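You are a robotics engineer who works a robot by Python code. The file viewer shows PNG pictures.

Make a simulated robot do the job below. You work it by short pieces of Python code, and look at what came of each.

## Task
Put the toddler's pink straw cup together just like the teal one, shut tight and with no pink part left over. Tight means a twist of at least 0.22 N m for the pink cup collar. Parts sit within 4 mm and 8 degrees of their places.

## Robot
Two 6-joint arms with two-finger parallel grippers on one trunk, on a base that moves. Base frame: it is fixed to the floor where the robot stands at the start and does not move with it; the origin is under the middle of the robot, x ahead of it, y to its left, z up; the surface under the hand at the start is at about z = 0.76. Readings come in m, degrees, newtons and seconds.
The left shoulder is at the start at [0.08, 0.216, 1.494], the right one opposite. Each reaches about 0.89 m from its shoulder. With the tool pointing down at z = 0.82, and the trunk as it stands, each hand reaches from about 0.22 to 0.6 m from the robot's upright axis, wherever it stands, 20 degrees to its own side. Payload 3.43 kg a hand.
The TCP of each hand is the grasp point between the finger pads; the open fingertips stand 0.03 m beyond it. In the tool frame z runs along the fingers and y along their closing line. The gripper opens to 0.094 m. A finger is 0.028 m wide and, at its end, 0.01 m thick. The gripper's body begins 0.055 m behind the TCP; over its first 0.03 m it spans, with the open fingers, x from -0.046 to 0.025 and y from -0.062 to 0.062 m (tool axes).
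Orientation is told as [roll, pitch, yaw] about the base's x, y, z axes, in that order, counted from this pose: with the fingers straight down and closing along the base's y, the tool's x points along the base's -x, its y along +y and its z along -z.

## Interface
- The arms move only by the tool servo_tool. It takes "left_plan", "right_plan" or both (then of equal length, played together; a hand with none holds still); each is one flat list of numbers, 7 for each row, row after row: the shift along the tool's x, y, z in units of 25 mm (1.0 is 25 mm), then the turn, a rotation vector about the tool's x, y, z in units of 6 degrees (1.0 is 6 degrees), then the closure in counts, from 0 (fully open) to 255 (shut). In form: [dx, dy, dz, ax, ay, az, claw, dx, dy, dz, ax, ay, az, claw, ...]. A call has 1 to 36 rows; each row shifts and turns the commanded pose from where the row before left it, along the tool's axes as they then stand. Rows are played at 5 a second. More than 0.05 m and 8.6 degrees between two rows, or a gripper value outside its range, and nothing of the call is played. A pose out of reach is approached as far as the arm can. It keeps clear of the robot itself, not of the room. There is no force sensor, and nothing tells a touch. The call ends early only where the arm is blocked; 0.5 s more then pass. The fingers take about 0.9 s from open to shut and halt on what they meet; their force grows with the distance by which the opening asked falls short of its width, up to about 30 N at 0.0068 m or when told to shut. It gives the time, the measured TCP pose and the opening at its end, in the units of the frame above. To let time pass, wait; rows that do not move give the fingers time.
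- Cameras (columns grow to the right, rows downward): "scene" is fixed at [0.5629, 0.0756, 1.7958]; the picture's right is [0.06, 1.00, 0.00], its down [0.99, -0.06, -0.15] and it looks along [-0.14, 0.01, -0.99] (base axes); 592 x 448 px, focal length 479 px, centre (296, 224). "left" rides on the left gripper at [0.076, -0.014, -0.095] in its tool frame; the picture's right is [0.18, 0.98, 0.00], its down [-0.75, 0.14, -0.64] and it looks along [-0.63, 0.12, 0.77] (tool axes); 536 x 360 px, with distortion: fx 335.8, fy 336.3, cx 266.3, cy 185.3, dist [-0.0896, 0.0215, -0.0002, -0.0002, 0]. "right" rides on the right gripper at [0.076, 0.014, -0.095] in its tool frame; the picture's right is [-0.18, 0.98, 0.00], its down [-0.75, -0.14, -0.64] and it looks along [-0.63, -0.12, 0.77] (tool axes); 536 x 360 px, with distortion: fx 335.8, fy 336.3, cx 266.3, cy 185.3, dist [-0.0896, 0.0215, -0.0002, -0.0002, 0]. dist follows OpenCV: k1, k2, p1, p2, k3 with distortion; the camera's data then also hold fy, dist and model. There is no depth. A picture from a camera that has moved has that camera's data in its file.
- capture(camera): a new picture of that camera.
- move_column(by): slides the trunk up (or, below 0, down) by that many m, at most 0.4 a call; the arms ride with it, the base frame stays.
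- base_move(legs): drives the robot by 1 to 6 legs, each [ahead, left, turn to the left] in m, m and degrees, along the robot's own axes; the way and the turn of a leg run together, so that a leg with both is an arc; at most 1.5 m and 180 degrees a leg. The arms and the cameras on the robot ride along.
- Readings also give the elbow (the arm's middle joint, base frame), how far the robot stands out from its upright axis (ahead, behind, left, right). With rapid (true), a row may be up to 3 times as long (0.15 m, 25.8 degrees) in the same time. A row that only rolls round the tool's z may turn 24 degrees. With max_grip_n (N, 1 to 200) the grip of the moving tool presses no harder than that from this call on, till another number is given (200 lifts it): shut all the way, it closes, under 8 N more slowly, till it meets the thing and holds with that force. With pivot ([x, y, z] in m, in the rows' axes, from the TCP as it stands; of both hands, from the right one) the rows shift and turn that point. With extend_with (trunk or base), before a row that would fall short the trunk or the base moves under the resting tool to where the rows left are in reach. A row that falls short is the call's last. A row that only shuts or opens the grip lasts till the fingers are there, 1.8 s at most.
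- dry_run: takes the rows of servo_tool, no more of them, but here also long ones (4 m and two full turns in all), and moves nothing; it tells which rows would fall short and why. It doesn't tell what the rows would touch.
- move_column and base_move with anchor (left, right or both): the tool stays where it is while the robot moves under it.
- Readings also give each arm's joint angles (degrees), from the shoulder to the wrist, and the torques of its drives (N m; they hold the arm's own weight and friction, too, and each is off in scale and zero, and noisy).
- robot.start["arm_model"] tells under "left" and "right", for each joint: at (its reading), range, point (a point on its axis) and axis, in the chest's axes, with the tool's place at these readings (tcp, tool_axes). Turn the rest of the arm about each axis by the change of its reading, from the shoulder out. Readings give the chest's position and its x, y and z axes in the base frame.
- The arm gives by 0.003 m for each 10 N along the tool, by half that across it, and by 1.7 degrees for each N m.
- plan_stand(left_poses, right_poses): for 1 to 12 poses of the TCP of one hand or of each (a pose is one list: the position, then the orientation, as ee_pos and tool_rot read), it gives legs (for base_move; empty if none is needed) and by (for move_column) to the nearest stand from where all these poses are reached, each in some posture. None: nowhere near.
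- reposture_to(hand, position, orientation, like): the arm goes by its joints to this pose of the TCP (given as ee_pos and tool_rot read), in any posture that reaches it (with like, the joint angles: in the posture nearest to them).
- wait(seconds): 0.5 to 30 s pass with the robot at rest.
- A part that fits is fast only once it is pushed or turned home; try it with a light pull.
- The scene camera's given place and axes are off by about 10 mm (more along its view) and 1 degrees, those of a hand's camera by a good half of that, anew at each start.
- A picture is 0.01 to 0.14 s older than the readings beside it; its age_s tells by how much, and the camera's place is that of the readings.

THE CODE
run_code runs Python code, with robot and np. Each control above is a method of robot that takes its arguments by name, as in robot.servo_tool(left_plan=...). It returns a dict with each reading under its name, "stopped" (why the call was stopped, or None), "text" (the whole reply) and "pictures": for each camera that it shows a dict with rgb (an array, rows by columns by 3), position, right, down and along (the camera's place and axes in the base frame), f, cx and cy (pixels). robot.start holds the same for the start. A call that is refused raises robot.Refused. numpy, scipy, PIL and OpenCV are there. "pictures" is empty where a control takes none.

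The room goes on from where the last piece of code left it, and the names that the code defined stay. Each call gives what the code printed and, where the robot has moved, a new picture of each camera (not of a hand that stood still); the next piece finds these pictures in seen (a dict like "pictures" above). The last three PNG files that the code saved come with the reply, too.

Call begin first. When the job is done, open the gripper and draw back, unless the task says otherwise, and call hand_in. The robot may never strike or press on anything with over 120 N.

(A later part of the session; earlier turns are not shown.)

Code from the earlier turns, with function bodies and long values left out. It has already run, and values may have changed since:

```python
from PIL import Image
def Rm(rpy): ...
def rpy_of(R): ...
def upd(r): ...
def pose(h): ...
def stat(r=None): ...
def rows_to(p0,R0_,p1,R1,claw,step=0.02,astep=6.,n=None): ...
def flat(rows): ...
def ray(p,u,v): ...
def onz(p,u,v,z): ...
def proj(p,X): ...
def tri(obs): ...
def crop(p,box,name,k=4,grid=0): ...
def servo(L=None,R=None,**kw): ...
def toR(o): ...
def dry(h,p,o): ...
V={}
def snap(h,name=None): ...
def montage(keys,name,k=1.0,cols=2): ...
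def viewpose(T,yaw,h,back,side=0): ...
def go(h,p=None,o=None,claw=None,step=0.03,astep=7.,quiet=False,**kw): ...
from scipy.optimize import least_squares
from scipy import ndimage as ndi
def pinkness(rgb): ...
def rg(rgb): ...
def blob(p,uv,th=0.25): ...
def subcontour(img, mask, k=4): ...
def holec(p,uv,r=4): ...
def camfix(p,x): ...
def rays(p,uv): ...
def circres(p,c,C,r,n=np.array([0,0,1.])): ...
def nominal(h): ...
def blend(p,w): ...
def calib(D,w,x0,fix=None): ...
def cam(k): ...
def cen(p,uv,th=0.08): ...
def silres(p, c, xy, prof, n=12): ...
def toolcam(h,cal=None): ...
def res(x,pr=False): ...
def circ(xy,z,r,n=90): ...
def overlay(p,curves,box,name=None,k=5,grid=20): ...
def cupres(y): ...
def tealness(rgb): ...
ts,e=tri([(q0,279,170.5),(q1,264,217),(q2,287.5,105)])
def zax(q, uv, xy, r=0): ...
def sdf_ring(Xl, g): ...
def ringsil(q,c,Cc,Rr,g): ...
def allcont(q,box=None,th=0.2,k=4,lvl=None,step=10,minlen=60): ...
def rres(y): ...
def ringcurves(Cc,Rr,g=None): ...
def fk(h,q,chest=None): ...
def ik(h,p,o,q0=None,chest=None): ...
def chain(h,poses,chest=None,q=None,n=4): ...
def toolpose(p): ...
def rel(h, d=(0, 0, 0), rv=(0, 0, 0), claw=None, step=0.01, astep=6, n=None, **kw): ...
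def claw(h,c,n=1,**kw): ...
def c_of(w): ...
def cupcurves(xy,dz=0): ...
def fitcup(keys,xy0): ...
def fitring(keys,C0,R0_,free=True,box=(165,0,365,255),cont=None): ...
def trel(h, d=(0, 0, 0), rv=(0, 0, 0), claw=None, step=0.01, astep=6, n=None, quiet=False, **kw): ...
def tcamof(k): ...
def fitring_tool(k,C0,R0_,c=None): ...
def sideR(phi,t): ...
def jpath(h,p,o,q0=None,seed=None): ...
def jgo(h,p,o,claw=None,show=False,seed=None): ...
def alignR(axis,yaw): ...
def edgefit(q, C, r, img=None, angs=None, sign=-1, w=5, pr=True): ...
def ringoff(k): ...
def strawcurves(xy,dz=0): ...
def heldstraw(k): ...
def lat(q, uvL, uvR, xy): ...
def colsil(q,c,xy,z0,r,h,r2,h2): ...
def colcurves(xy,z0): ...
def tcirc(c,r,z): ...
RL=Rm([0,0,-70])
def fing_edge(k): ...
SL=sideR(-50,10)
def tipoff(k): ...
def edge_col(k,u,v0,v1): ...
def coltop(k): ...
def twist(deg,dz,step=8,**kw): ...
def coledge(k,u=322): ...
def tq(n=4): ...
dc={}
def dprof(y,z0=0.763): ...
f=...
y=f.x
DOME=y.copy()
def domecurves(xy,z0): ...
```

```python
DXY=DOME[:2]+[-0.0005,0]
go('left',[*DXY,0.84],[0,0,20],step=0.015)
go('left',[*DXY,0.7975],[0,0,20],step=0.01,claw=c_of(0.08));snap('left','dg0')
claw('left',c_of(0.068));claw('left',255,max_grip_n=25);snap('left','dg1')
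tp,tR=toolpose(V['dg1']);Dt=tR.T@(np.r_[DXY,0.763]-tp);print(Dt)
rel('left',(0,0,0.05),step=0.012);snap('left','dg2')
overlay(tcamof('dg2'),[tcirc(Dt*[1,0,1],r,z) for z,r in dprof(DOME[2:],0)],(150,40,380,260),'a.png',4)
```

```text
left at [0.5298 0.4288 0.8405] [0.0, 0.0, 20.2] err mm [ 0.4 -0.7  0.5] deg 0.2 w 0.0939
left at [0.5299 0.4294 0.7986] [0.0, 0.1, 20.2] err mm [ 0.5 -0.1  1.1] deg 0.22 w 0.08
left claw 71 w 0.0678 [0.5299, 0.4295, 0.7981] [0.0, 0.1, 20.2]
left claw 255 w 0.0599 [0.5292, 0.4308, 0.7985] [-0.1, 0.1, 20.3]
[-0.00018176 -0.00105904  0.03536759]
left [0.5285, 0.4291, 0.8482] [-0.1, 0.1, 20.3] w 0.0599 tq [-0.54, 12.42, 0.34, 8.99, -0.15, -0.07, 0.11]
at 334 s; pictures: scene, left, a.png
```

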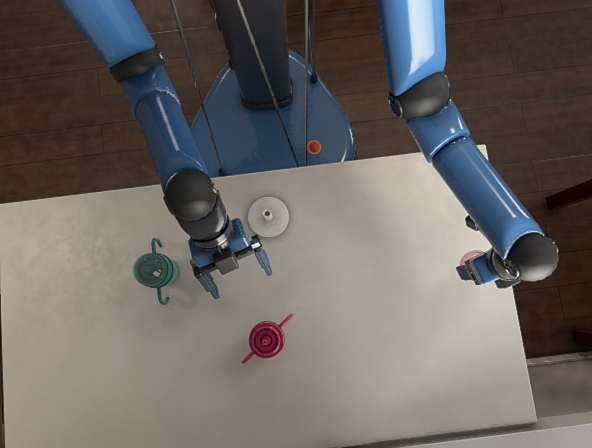

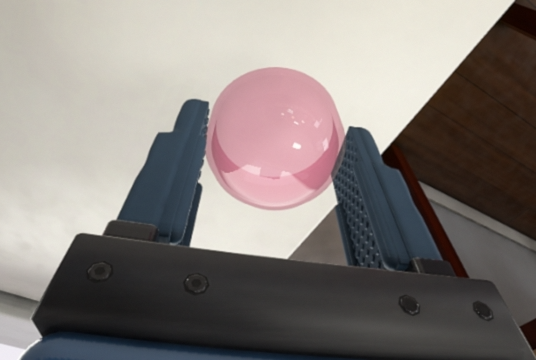

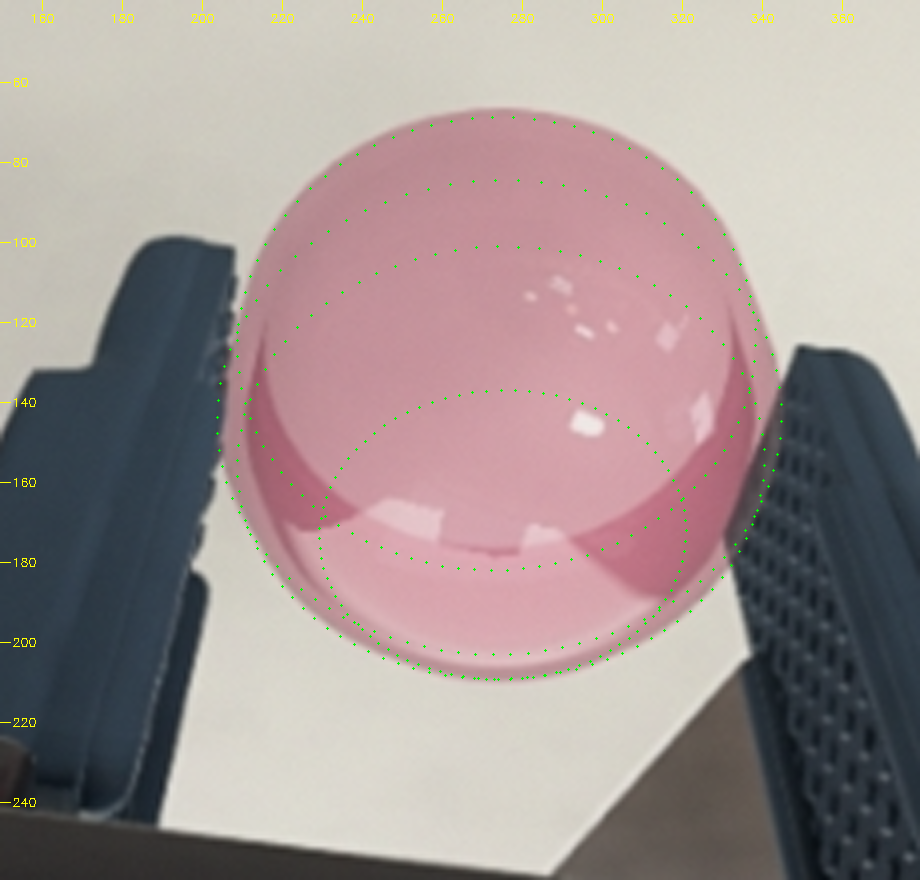

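```python
Dt=np.array([0,0,0.0365]);CXY=np.array([0.6432,-0.0014])
go('left',[0.59,0.3,0.92],[0,0,0],step=0.025)
go('left',[0.62,0.15,0.96],[0,0,-35],step=0.025)
go('left',np.r_[CXY,0.918]-RL@Dt,RL,step=0.02);snap('left','dp0')
q=cam('dp0');tp,tR=toolpose(V['dp0'])
go('left',np.r_[CXY,0.8835]-RL@Dt,RL,step=0.01)
go('right',[0.525,-0.043,0.90],[0,-35,20])
snap('left','dp1');snap('right','rdp1')
tp,tR=toolpose(V['dp1']);print(tp+tR@Dt)
Image.fromarray(np.hstack([crop(V['dp1'],(190,30,360,210),None,5,10),crop(V['rdp1'],(220,125,350,254),None,7,10)[:900]])).save('a.png')
```

```text
left at [0.5877 0.3013 0.9202] [-0.3, 0.1, -0.2] err mm [-2.3  1.3  0.2] deg 0.37 w 0.0599
left at [0.6221 0.1472 0.9582] [0.2, -0.1, -35.2] err mm [ 2.1 -2.8 -1.8] deg 0.3 w 0.0599
left at [ 0.6425 -0.0011  0.9542] [0.1, 0.3, -69.6] err mm [-0.7  0.3 -0.3] deg 0.51 w 0.0599
left at [ 6.440e-01 -3.000e-04  9.193e-01] [-0.2, -0.1, -70.1] err mm [ 0.8  1.1 -0.7] deg 0.25 w 0.0599
right at [ 0.5247 -0.0435  0.901 ] [0.2, -35.0, 19.7] err mm [-0.3 -0.5  1. ] deg 0.25 w 0.0939
[ 6.43842504e-01 -1.03370706e-04  8.82675548e-01]
at 342 s; pictures: scene, right, left, a.png
```

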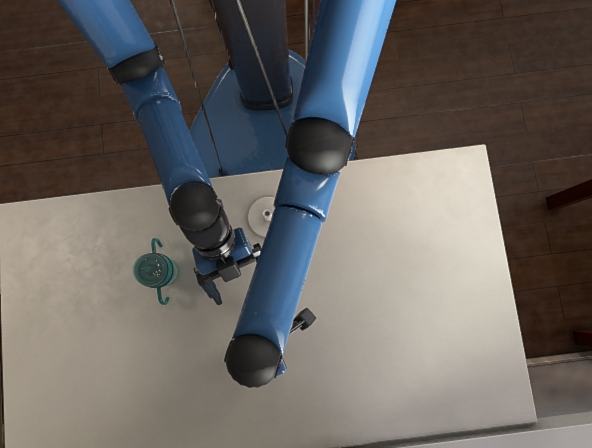

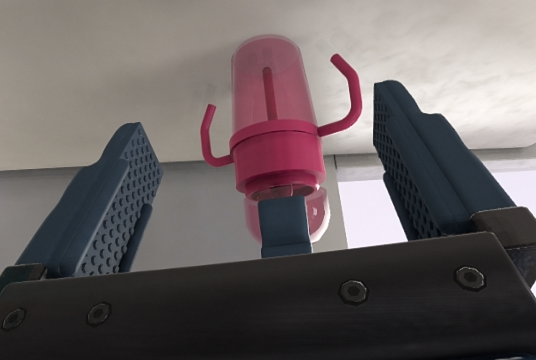

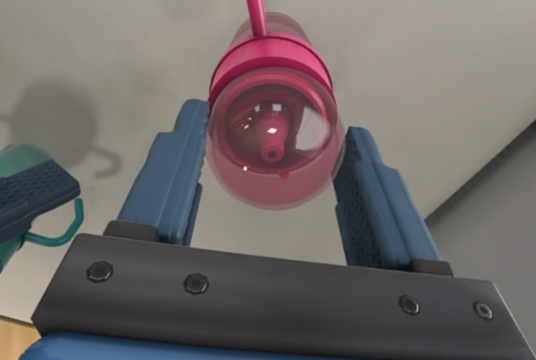

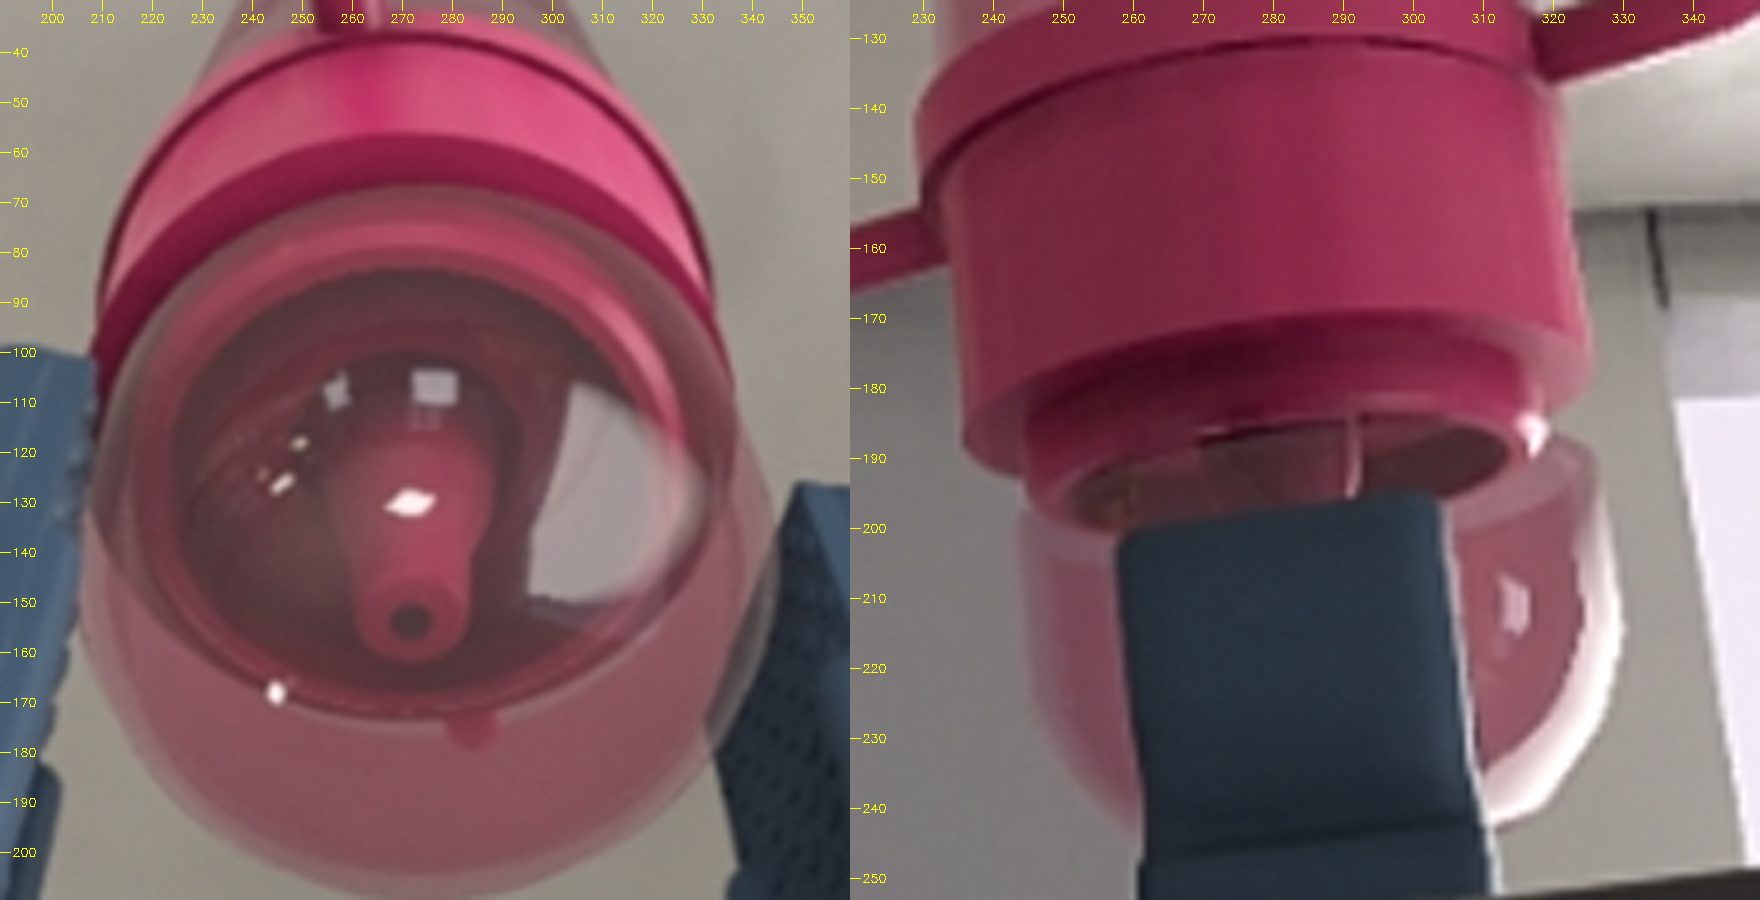

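```python
q=cam('rdp1');a=lat(q,(235.4,186),(325.5,177),CXY);b=lat(q,(243.3,202),(327,194),CXY);print(a,b)
q=cam('dp1');a2=lat(q,(260.3,153),(283.5,153),CXY);b2=lat(q,(205,145),(345.7,143),CXY);print(a2,b2)
d=np.linalg.solve(np.array([a[2],a2[2]]),np.array([a[0]-b[0],a2[0]-b2[0]]))/1000;print(d)
rel('left',(d[0],d[1],-0.002))
snap('left','dp2');snap('right','rdp2')
Image.fromarray(np.hstack([crop(V['dp2'],(190,30,360,210),None,5,10),crop(V['rdp2'],(220,125,350,254),None,7,10)[:900]])).save('a.png')
```

```text
(np.float64(-0.91), np.float64(33.1), array([-0.27,  0.96])) (np.float64(1.06), np.float64(30.34), array([-0.28,  0.96]))
(np.float64(0.18), np.float64(5.01), array([0.85, 0.53])) (np.float64(1.39), np.float64(29.61), array([0.84, 0.54]))
[-0.00012251 -0.00208654]
left [0.6434, -0.0025, 0.9171] [-0.2, -0.1, -70.1] w 0.0599 tq [-0.59, 16.09, 0.21, 9.56, -0.1, -0.06, 0.11]
at 343 s; pictures: scene, a.png
```

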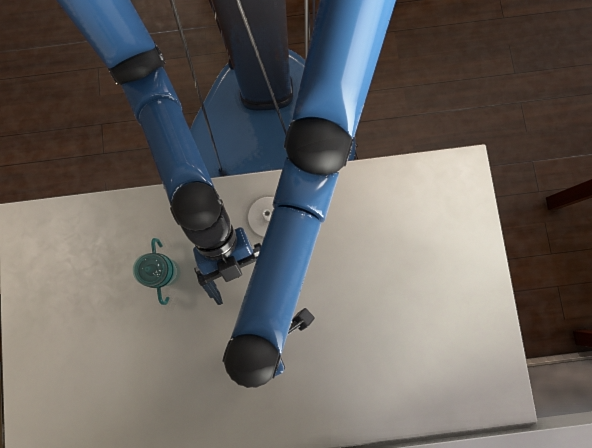

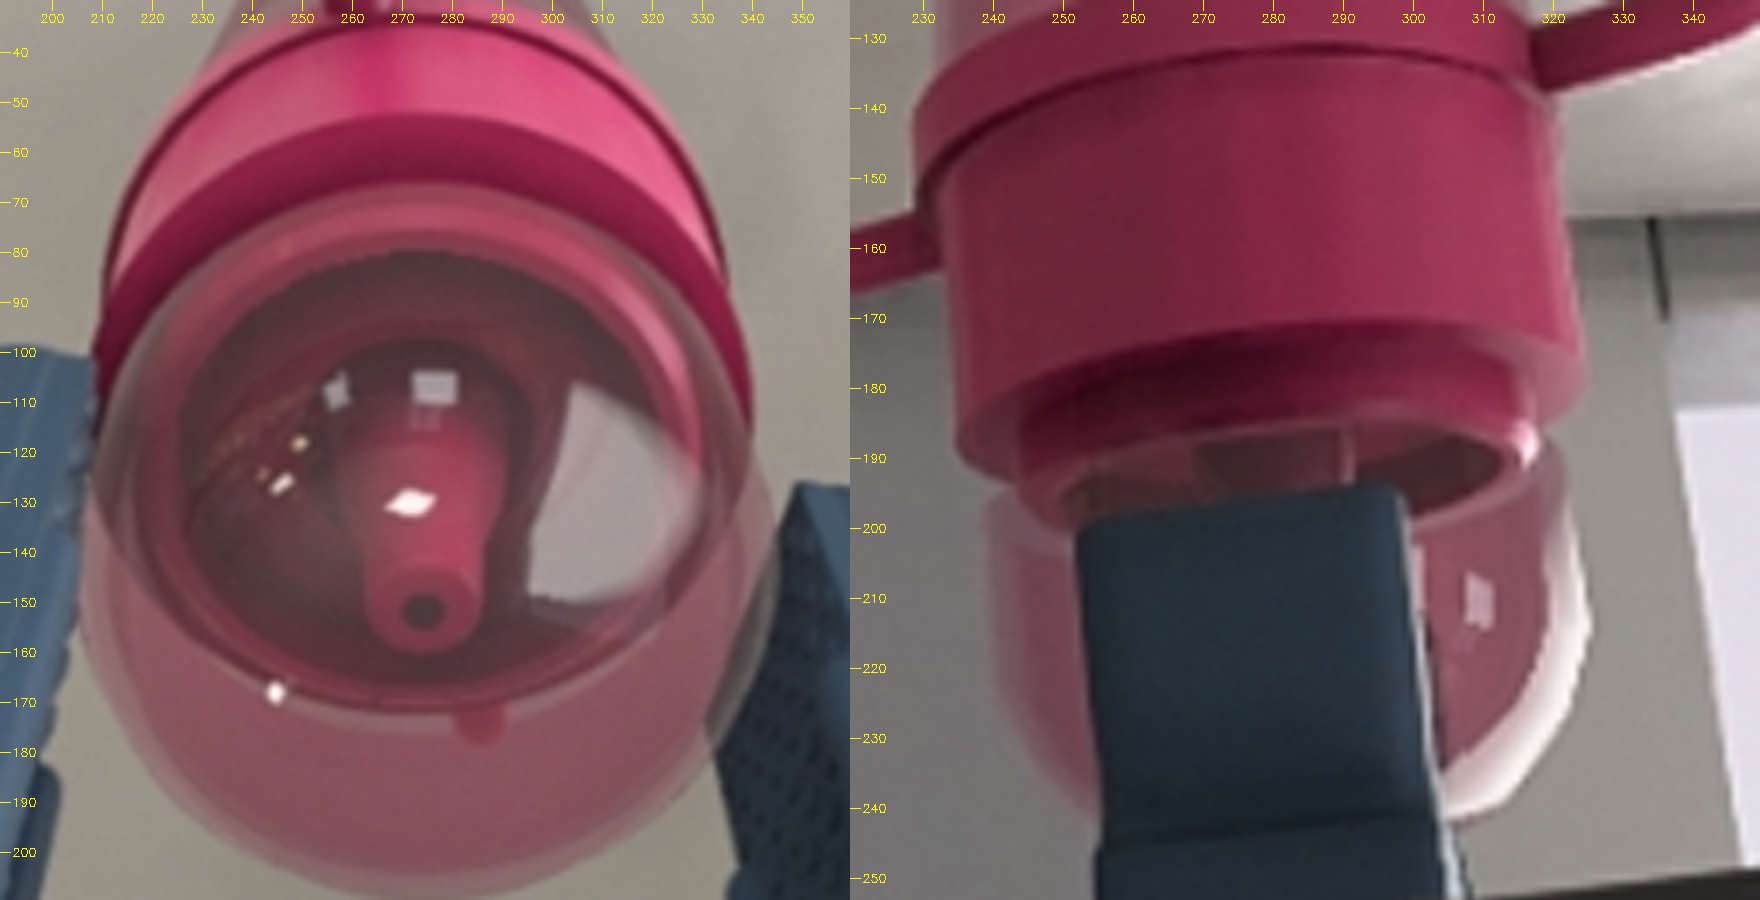

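```python
def fe(k):
    im=V[k]['rgb'].astype(float);a=(im[...,0]-im[...,2])[:,265:285].mean(1)
    g=ndi.gaussian_filter1d(a,1,order=1);i=165+np.argmin(g[165:205]);w=np.clip(-g[i-2:i+3],0,None);return round(float((w*np.arange(i-2,i+3)).sum()/w.sum()),2)
print(fe('rdp2'));zc=0
for i in range(10):
    r=rel('left',(0,0,-0.0015),step=0.002);zc+=0.0015;snap('right',f'rdq{i}');F=(16.1-r['left_joint torques'][1])/0.6;print(round(zc,4),fe(f'rdq{i}'),'F',round(F,1))
    if F>12: break
snap('left','dq')
Image.fromarray(np.hstack([crop(V['dq'],(190,30,360,210),None,5,10),crop(V[f'rdq{i}'],(220,125,350,254),None,7,10)[:900]])).save('a.png')
```

```text
195.86
left [0.6429, -0.0022, 0.9169] [-0.2, -0.1, -70.1] w 0.0599 tq [-0.4, 16.35, 0.52, 8.95, -0.17, 0.02, 0.1]
0.0015 194.11 F -0.4
left [0.6447, -0.004, 0.9138] [-0.2, -0.1, -70.1] w 0.0599 tq [-0.04, 16.18, 0.3, 8.6, -0.07, 0.11, 0.06]
0.003 191.96 F -0.1
left [0.6449, -0.0037, 0.9135] [-0.2, -0.1, -70.1] w 0.0599 tq [-0.98, 15.25, 0.36, 8.42, -0.16, 0.22, 0.12]
0.0045 191.18 F 1.4
left [0.6444, -0.0032, 0.9109] [-0.2, -0.1, -70.1] w 0.0599 tq [-0.08, 15.99, 0.32, 9.75, -0.01, 0.05, 0.05]
0.006 187.19 F 0.2
left [0.6426, -0.0022, 0.91] [-0.2, -0.2, -70.1] w 0.0599 tq [-0.77, 15.85, 0.26, 9.39, -0.13, 0.0, 0.1]
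0.0075 183.25 F 0.4
left [0.643, -0.0026, 0.9097] [-0.2, -0.2, -70.1] w 0.0599 tq [0.04, 15.12, 0.26, 7.9, -0.18, -0.05, 0.08]
0.009 183.1 F 1.6
left [0.6436, -0.0033, 0.9085] [-0.1, -0.3, -70.1] w 0.0603 tq [-0.67, 14.71, 0.28, 7.57, -0.32, 0.03, 0.12]
0.0105 182.1 F 2.3
left [0.6437, -0.0034, 0.9084] [-0.2, -0.3, -70.1] w 0.0601 tq [-0.59, 12.98, 0.36, 6.51, -0.09, 0.28, 0.08]
0.012 182.05 F 5.2
left [0.6438, -0.0034, 0.9084] [-0.2, -0.3, -70.1] w 0.0601 tq [-0.92, 12.58, 0.38, 5.65, -0.14, 0.41, 0.1]
0.0135 182.03 F 5.9
left [0.6437, -0.0034, 0.9084] [-0.1, -0.3, -70.1] w 0.0601 tq [-0.86, 12.03, 0.31, 5.03, -0.11, 0.5, 0.1]
0.015 181.86 F 6.8
at 347 s; pictures: scene, left, a.png
```

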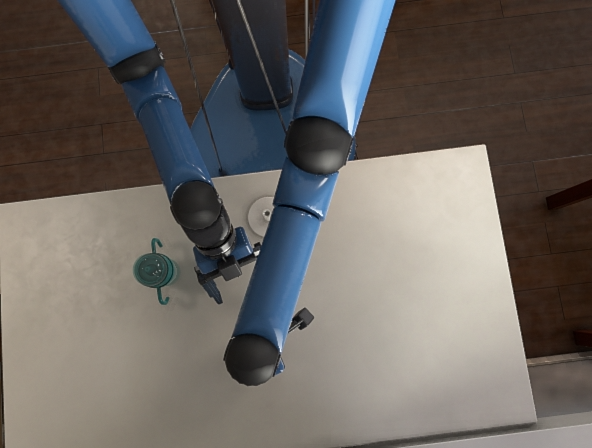

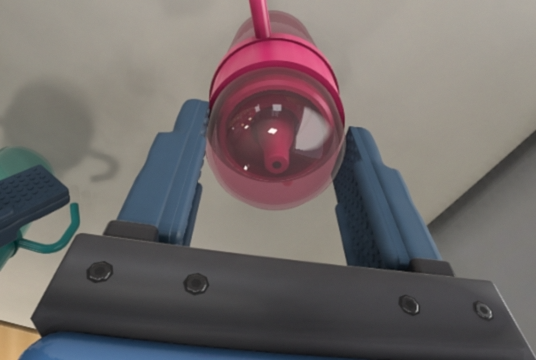

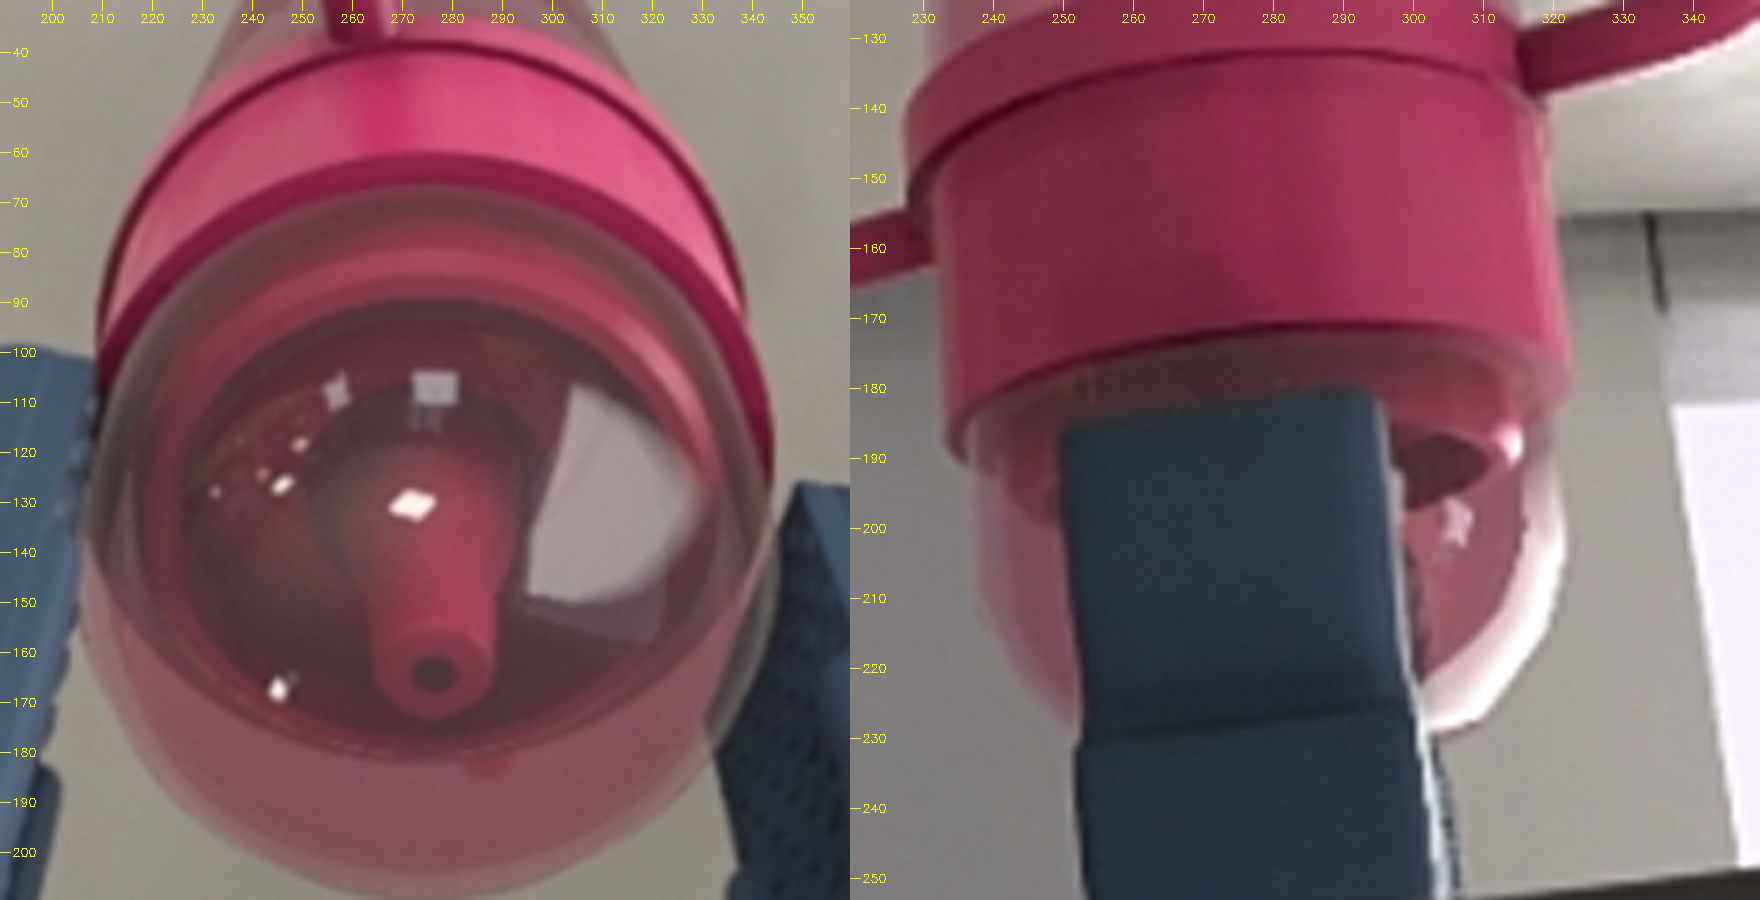

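```python
for i in range(3):
    r=rel('left',(0,0,-0.004),step=0.002);snap('right',f'rdr{i}');F=(16.1-r['left_joint torques'][1])/0.6;print(fe(f'rdr{i}'),'F',round(F,1))
    if F>17: break
snap('left','dr')
Image.fromarray(np.hstack([crop(V['dr'],(190,30,360,210),None,5,10),crop(V[f'rdr{i}'],(220,125,350,254),None,7,10)[:900]])).save('a.png')
```

```text
left [0.6437, -0.0034, 0.9083] [-0.1, -0.3, -70.1] w 0.0601 tq [-1.26, 9.7, 0.42, 2.51, 0.01, 0.82, 0.11]
180.93 F 10.7
left [0.6442, -0.0038, 0.907] [0.1, -0.4, -70.1] w 0.0605 tq [-0.91, 8.43, 0.27, 1.58, 0.18, 0.92, 0.12]
176.78 F 12.8
left [0.6433, -0.0031, 0.9048] [0.0, -0.4, -70.1] w 0.0603 tq [0.02, 7.76, 0.41, 1.13, -0.29, 0.81, 0.1]
171.98 F 13.9
at 350 s; pictures: scene, left, a.png
```

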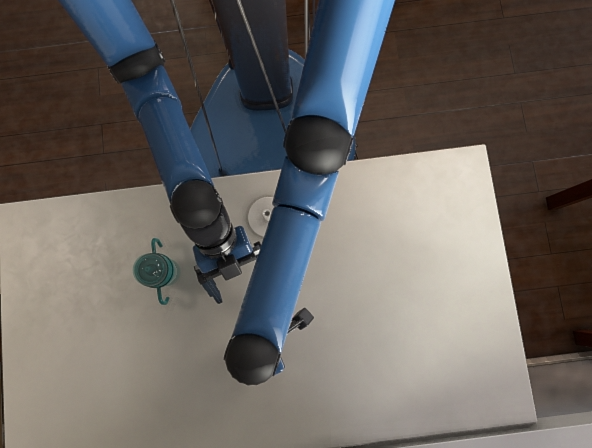

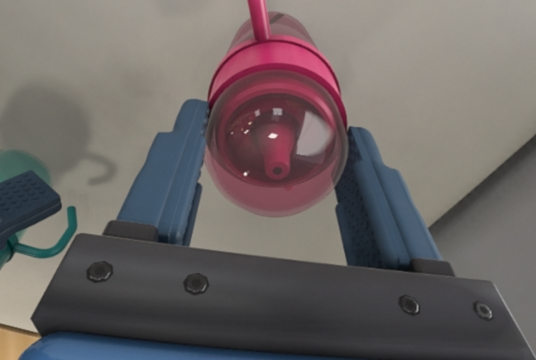

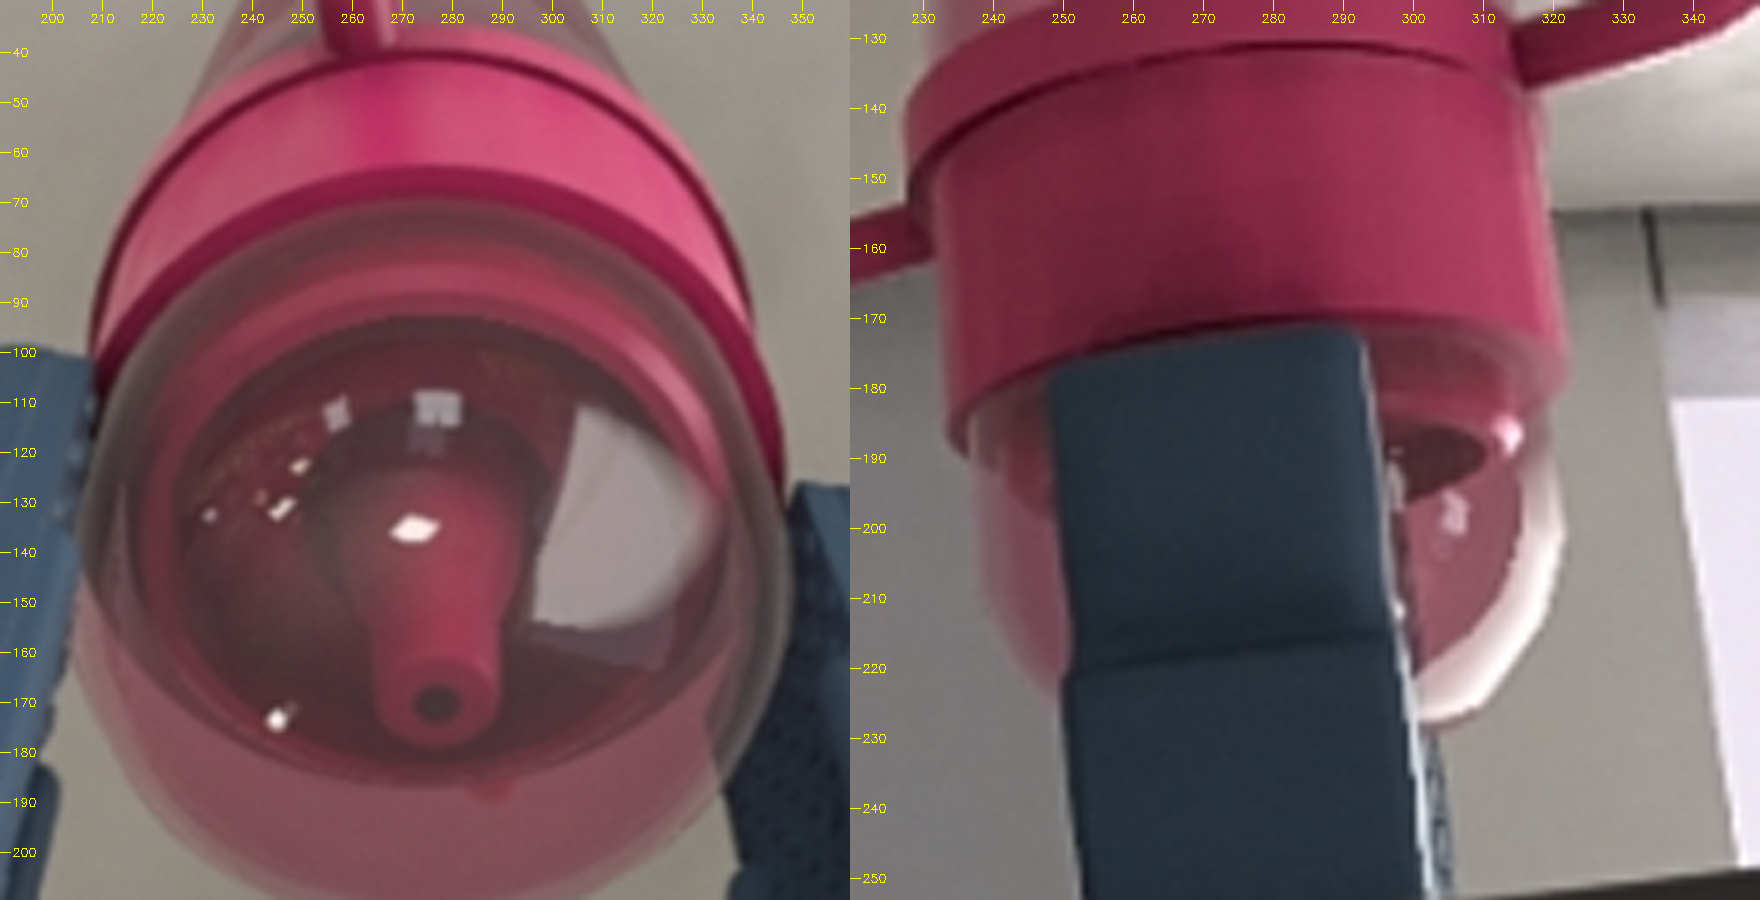

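```python
def cupbot(k):
    a=pinkness(V[k]['rgb'])[:,260:272].mean(1);g=ndi.gaussian_filter1d(a,1,order=1);i=25+np.argmax(g[25:55]);w=np.clip(g[i-2:i+3],0,None);return round(float((w*np.arange(i-2,i+3)).sum()/w.sum()),2)
def ringedge(k):
    a=V[k]['rgb'].astype(float)[:,280:290,0].mean(1);i=125+np.argmin(a[125:150]);return i
print(cupbot('rdr2'),ringedge('rdr2'))
for i in range(6):
    r=rel('left',(0,0,0.003),step=0.002);snap('right',f'rds{i}');F=(16.1-r['left_joint torques'][1])/0.6;print(fe(f'rds{i}'),cupbot(f'rds{i}'),ringedge(f'rds{i}'),'F',round(F,1))
    if fe(f'rds{i}')>181: break
Image.fromarray(np.hstack([crop(V[k],(200,20,370,250),None,4,10) for k in('rdr2',f'rds{i}')])).save('a.png')
```

```text
35.09 131
left [0.6435, -0.003, 0.9048] [-0.1, -0.4, -70.1] w 0.0601 tq [0.13, 9.42, 0.28, 3.33, -0.42, 0.45, 0.1]
172.82 35.23 131 F 11.1
left [0.6433, -0.0028, 0.9048] [0.0, -0.5, -70.1] w 0.0601 tq [-0.15, 11.43, 0.24, 4.52, -0.54, 0.05, 0.14]
172.92 39.01 131 F 7.8
left [0.6437, -0.0026, 0.905] [-0.1, -0.4, -70.1] w 0.0601 tq [0.22, 12.72, 0.4, 6.38, -0.48, 0.08, 0.09]
173.03 35.23 132 F 5.6
left [0.6446, -0.0035, 0.905] [-0.1, -0.4, -70.1] w 0.0601 tq [-0.02, 14.49, 0.36, 8.26, -0.46, -0.39, 0.1]
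173.96 35.26 132 F 2.7
left [0.6448, -0.0022, 0.9071] [-0.1, -0.1, -70.1] w 0.0601 tq [-0.48, 16.66, 0.31, 9.64, -0.16, -0.07, 0.1]
178.88 37.94 136 F -0.9
left [0.6441, -0.0039, 0.9092] [-0.1, -0.1, -70.1] w 0.0601 tq [-0.86, 16.57, 0.49, 9.49, -0.21, -0.05, 0.12]
182.81 40.17 139 F -0.8
at 354 s; pictures: scene, left, a.png
```

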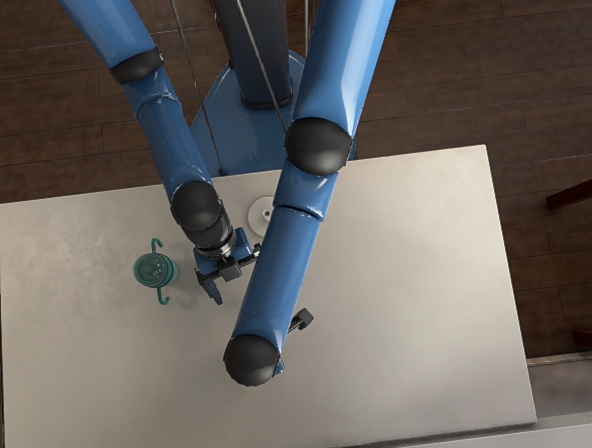

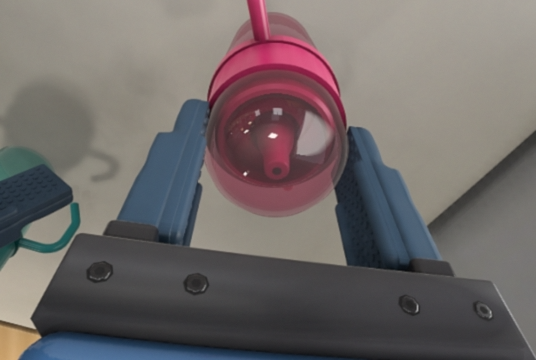

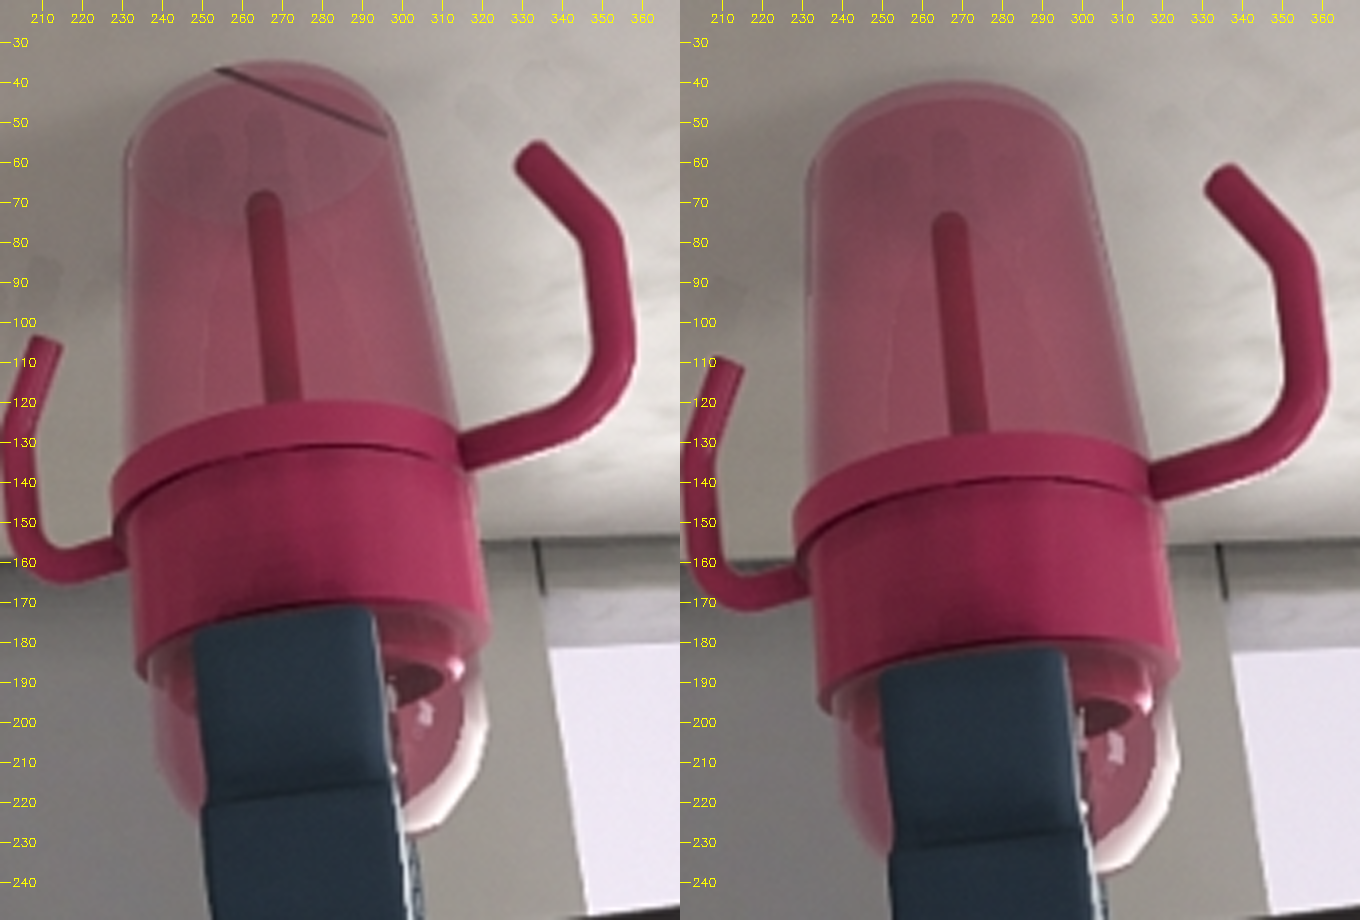

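```python
rel('left',(0,0,-0.004),step=0.002);r=rel('left',(0,0,-0.003),step=0.002);snap('right','rdt');print(cupbot('rdt'),ringedge('rdt'))
claw('left',c_of(0.068));claw('left',0)
rel('left',(0,0,0.06),step=0.012)
go('left',[0.60,0.16,0.97],[0,-15,-70])
go('left',[0.645,0.135,0.91],[0,-35,-95]);snap('left','f0');snap('right','f1')
Image.fromarray(np.hstack([crop(V['f1'],(190,20,370,250),None,4,10),crop(V['te1'],(170,20,350,250),None,4,10)])).save('a.png')
crop(V['f0'],(140,20,370,250),'b.png',4,10)
```

```text
left [0.6427, -0.0025, 0.9061] [-0.1, -0.1, -70.1] w 0.0601 tq [-0.74, 16.49, 0.24, 9.89, -0.21, 0.0, 0.1]
left [0.644, -0.0017, 0.9046] [-0.1, -0.1, -70.1] w 0.0601 tq [-0.46, 15.75, 0.35, 8.55, -0.18, 0.17, 0.09]
35.01 132
left claw 71 w 0.0679 [0.6433, -0.0029, 0.904] [-0.1, -0.1, -70.1]
left claw 0 w 0.0942 [0.6435, -0.0029, 0.9037] [-0.1, -0.1, -70.1]
left [0.6438, -0.0013, 0.964] [-0.1, -0.1, -70.1] w 0.0942 tq [-0.39, 16.14, 0.29, 8.86, -0.16, -0.06, 0.08]
left at [0.6    0.1596 0.97  ] [0.1, -15.2, -70.1] err mm [ 0.  -0.4  0. ] deg 0.23 w 0.0942
left at [0.6452 0.1338 0.91  ] [-0.4, -35.1, -95.1] err mm [ 0.2 -1.2  0. ] deg 0.48 w 0.0942
at 362 s; pictures: scene, left, a.png, b.png
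```

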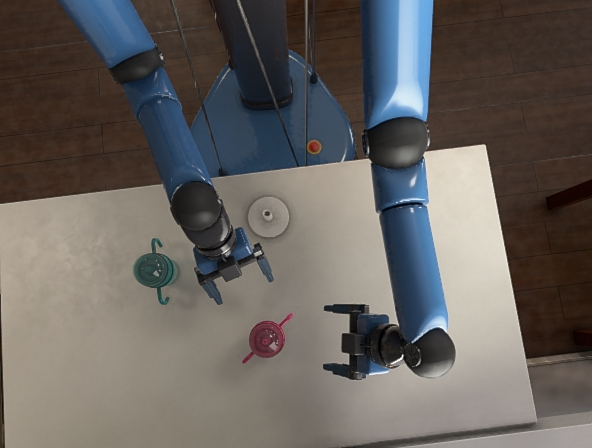

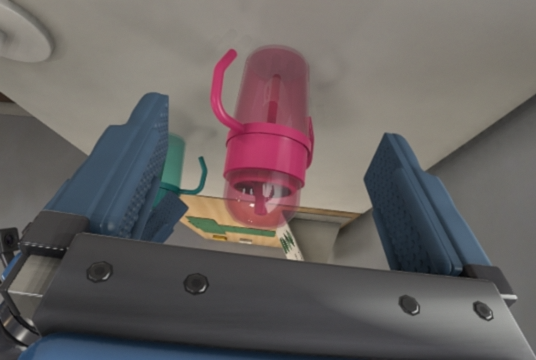

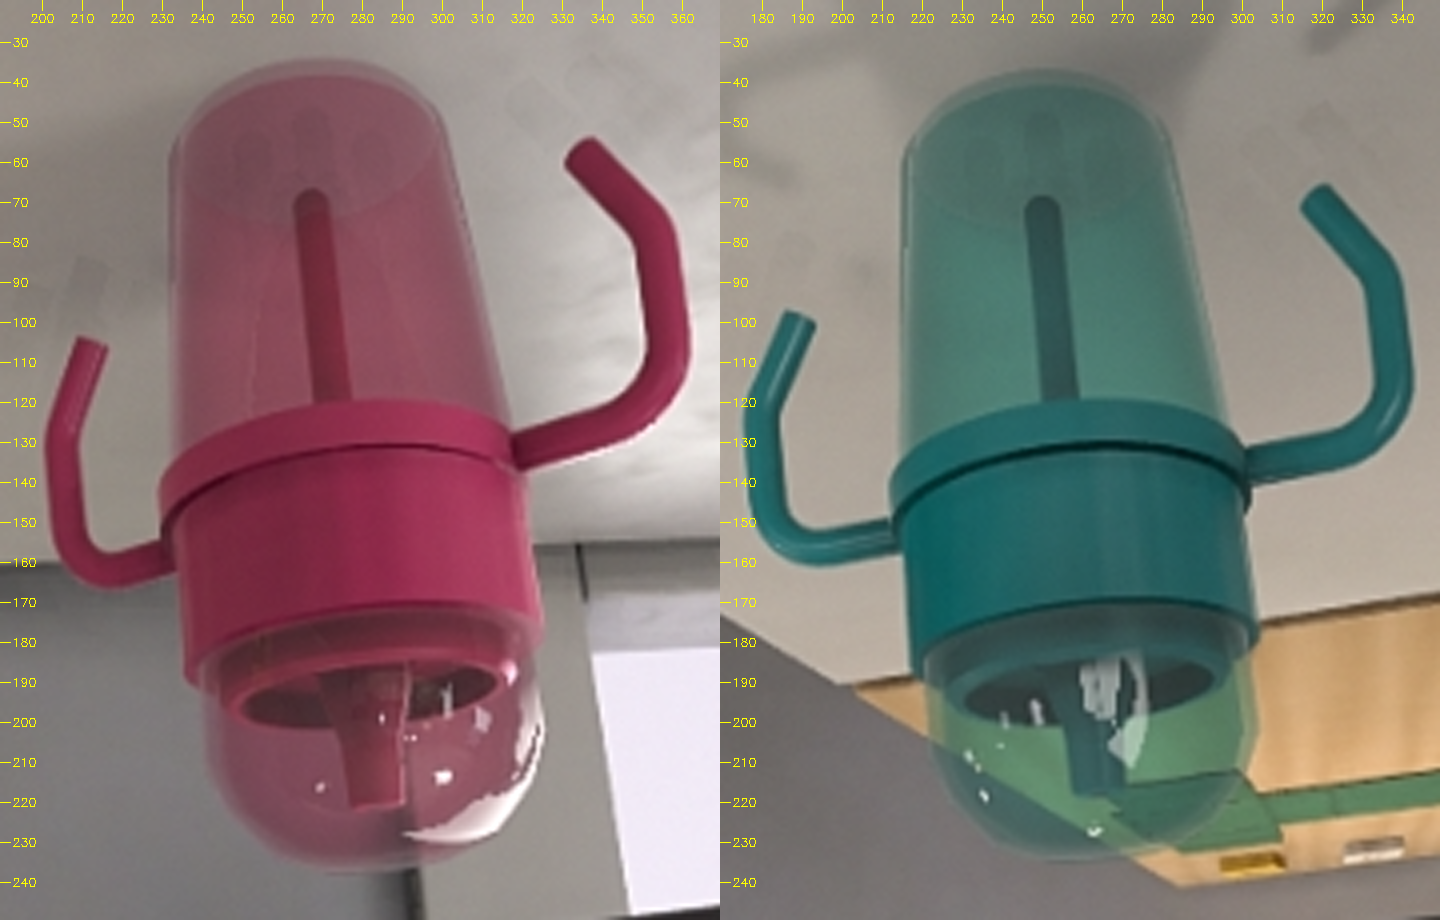

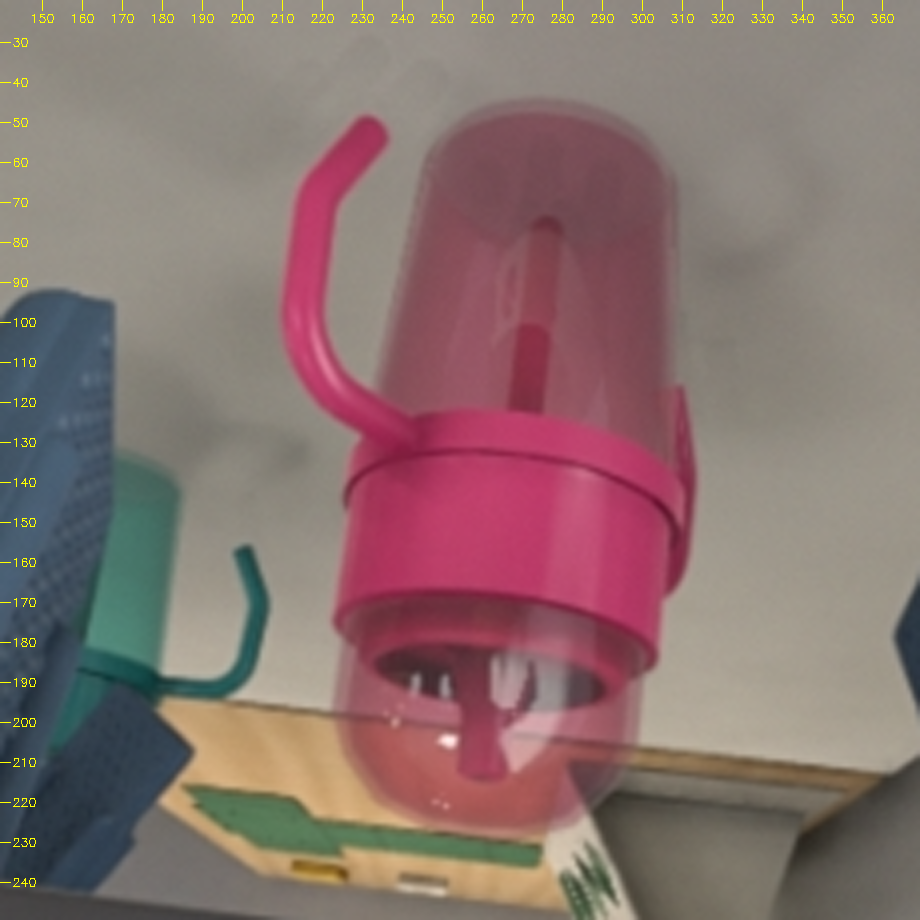

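```python
X,e=tri([(cam('f1'),283.6,220),(cam('f0'),259.7,213)]);print('spout',X,e)
print('dome top',zax(cam('f1'),(284.8,238.3),X[:2]),'teal',zax(cam('te1'),(263,234.5),ts[:2]))
print('collar top',zax(cam('f1'),(325.5,178),X[:2]),'teal',zax(cam('te1'),(304.3,179),ts[:2]))
go('left',[0.58,0.30,0.96],[0,-20,-30])
go('right',[0.48,-0.06,0.99],[0,-25,10])
upd(robot.move_column(by=0.10))
go('right',[0.46,-0.33,1.07],[0,-25,0])
snap('scene','sf')
Image.fromarray(np.hstack([crop(V['s1'],(0,130,592,448),None,1.5),crop(V['sf'],(0,130,592,448),None,1.5)])).save('a.png');stat()
```

```text
spout [ 0.64334587 -0.00222554  0.89816475] [1.0, 1.0]
dome top (np.float64(0.9103), np.float64(0.0003)) teal (np.float64(0.911), np.float64(0.0017))
collar top (np.float64(0.8709), np.float64(0.0338)) teal (np.float64(0.8738), np.float64(0.0331))
left at [0.5794 0.3    0.9608] [0.1, -20.2, -29.7] err mm [-0.6  0.   0.8] deg 0.4 w 0.0942
right at [ 0.481  -0.0607  0.9893] [0.1, -25.1, 10.1] err mm [ 1.  -0.7 -0.7] deg 0.2 w 0.0939
right at [ 0.4581 -0.3314  1.0715] [0.2, -25.0, -0.1] err mm [-1.9 -1.4  1.5] deg 0.18 w 0.0939
t 370.2 stopped None
left [0.5787, 0.2993, 1.0603] [0.2, -20.1, -29.8] w 0.0942 q [15.2, 20.6, 0.0, 100.3, 14.5, -105.7, -39.1]
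right [0.4581, -0.3314, 1.0715] [0.2, -25.0, -0.1] w 0.0939 q [21.8, 1.0, 0.0, 127.9, 9.5, -105.4, -17.3]
base [0.0008, 0.0012, -0.0] chest [0.0, -0.001, 1.4477]
at 370 s; pictures: scene, right, left, a.png
```

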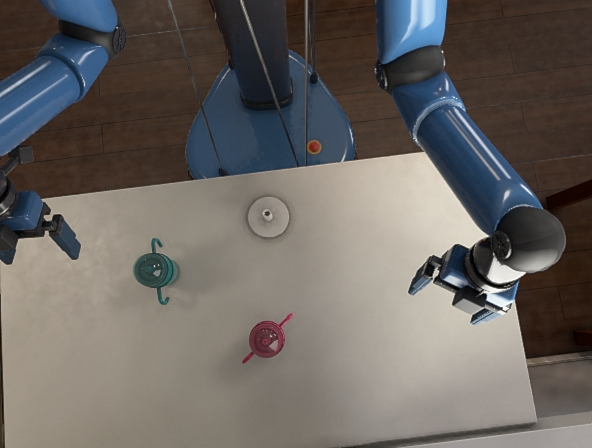

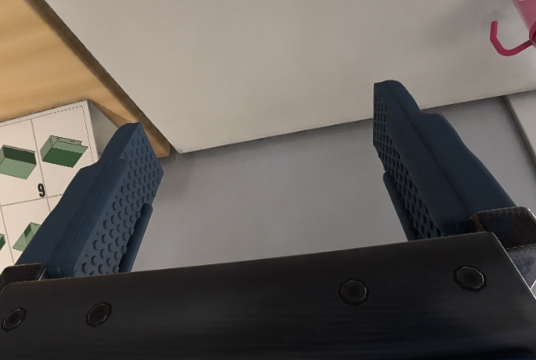

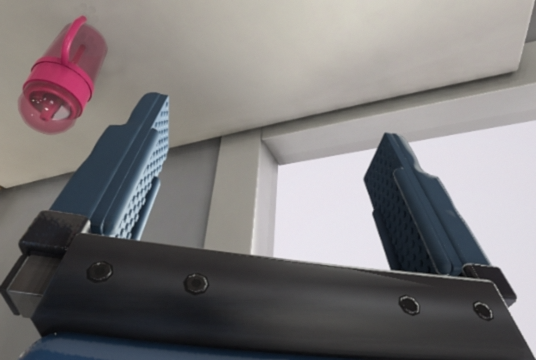

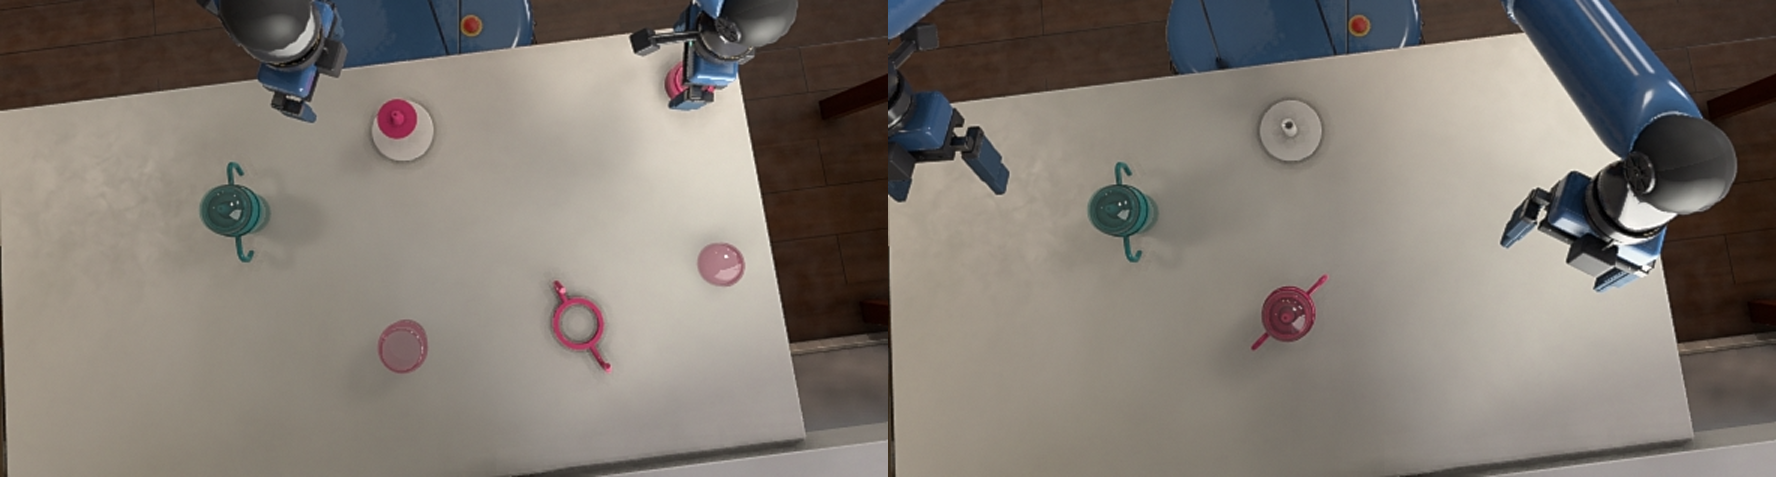

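Request:
hand_in()

```text
Handed in.
```

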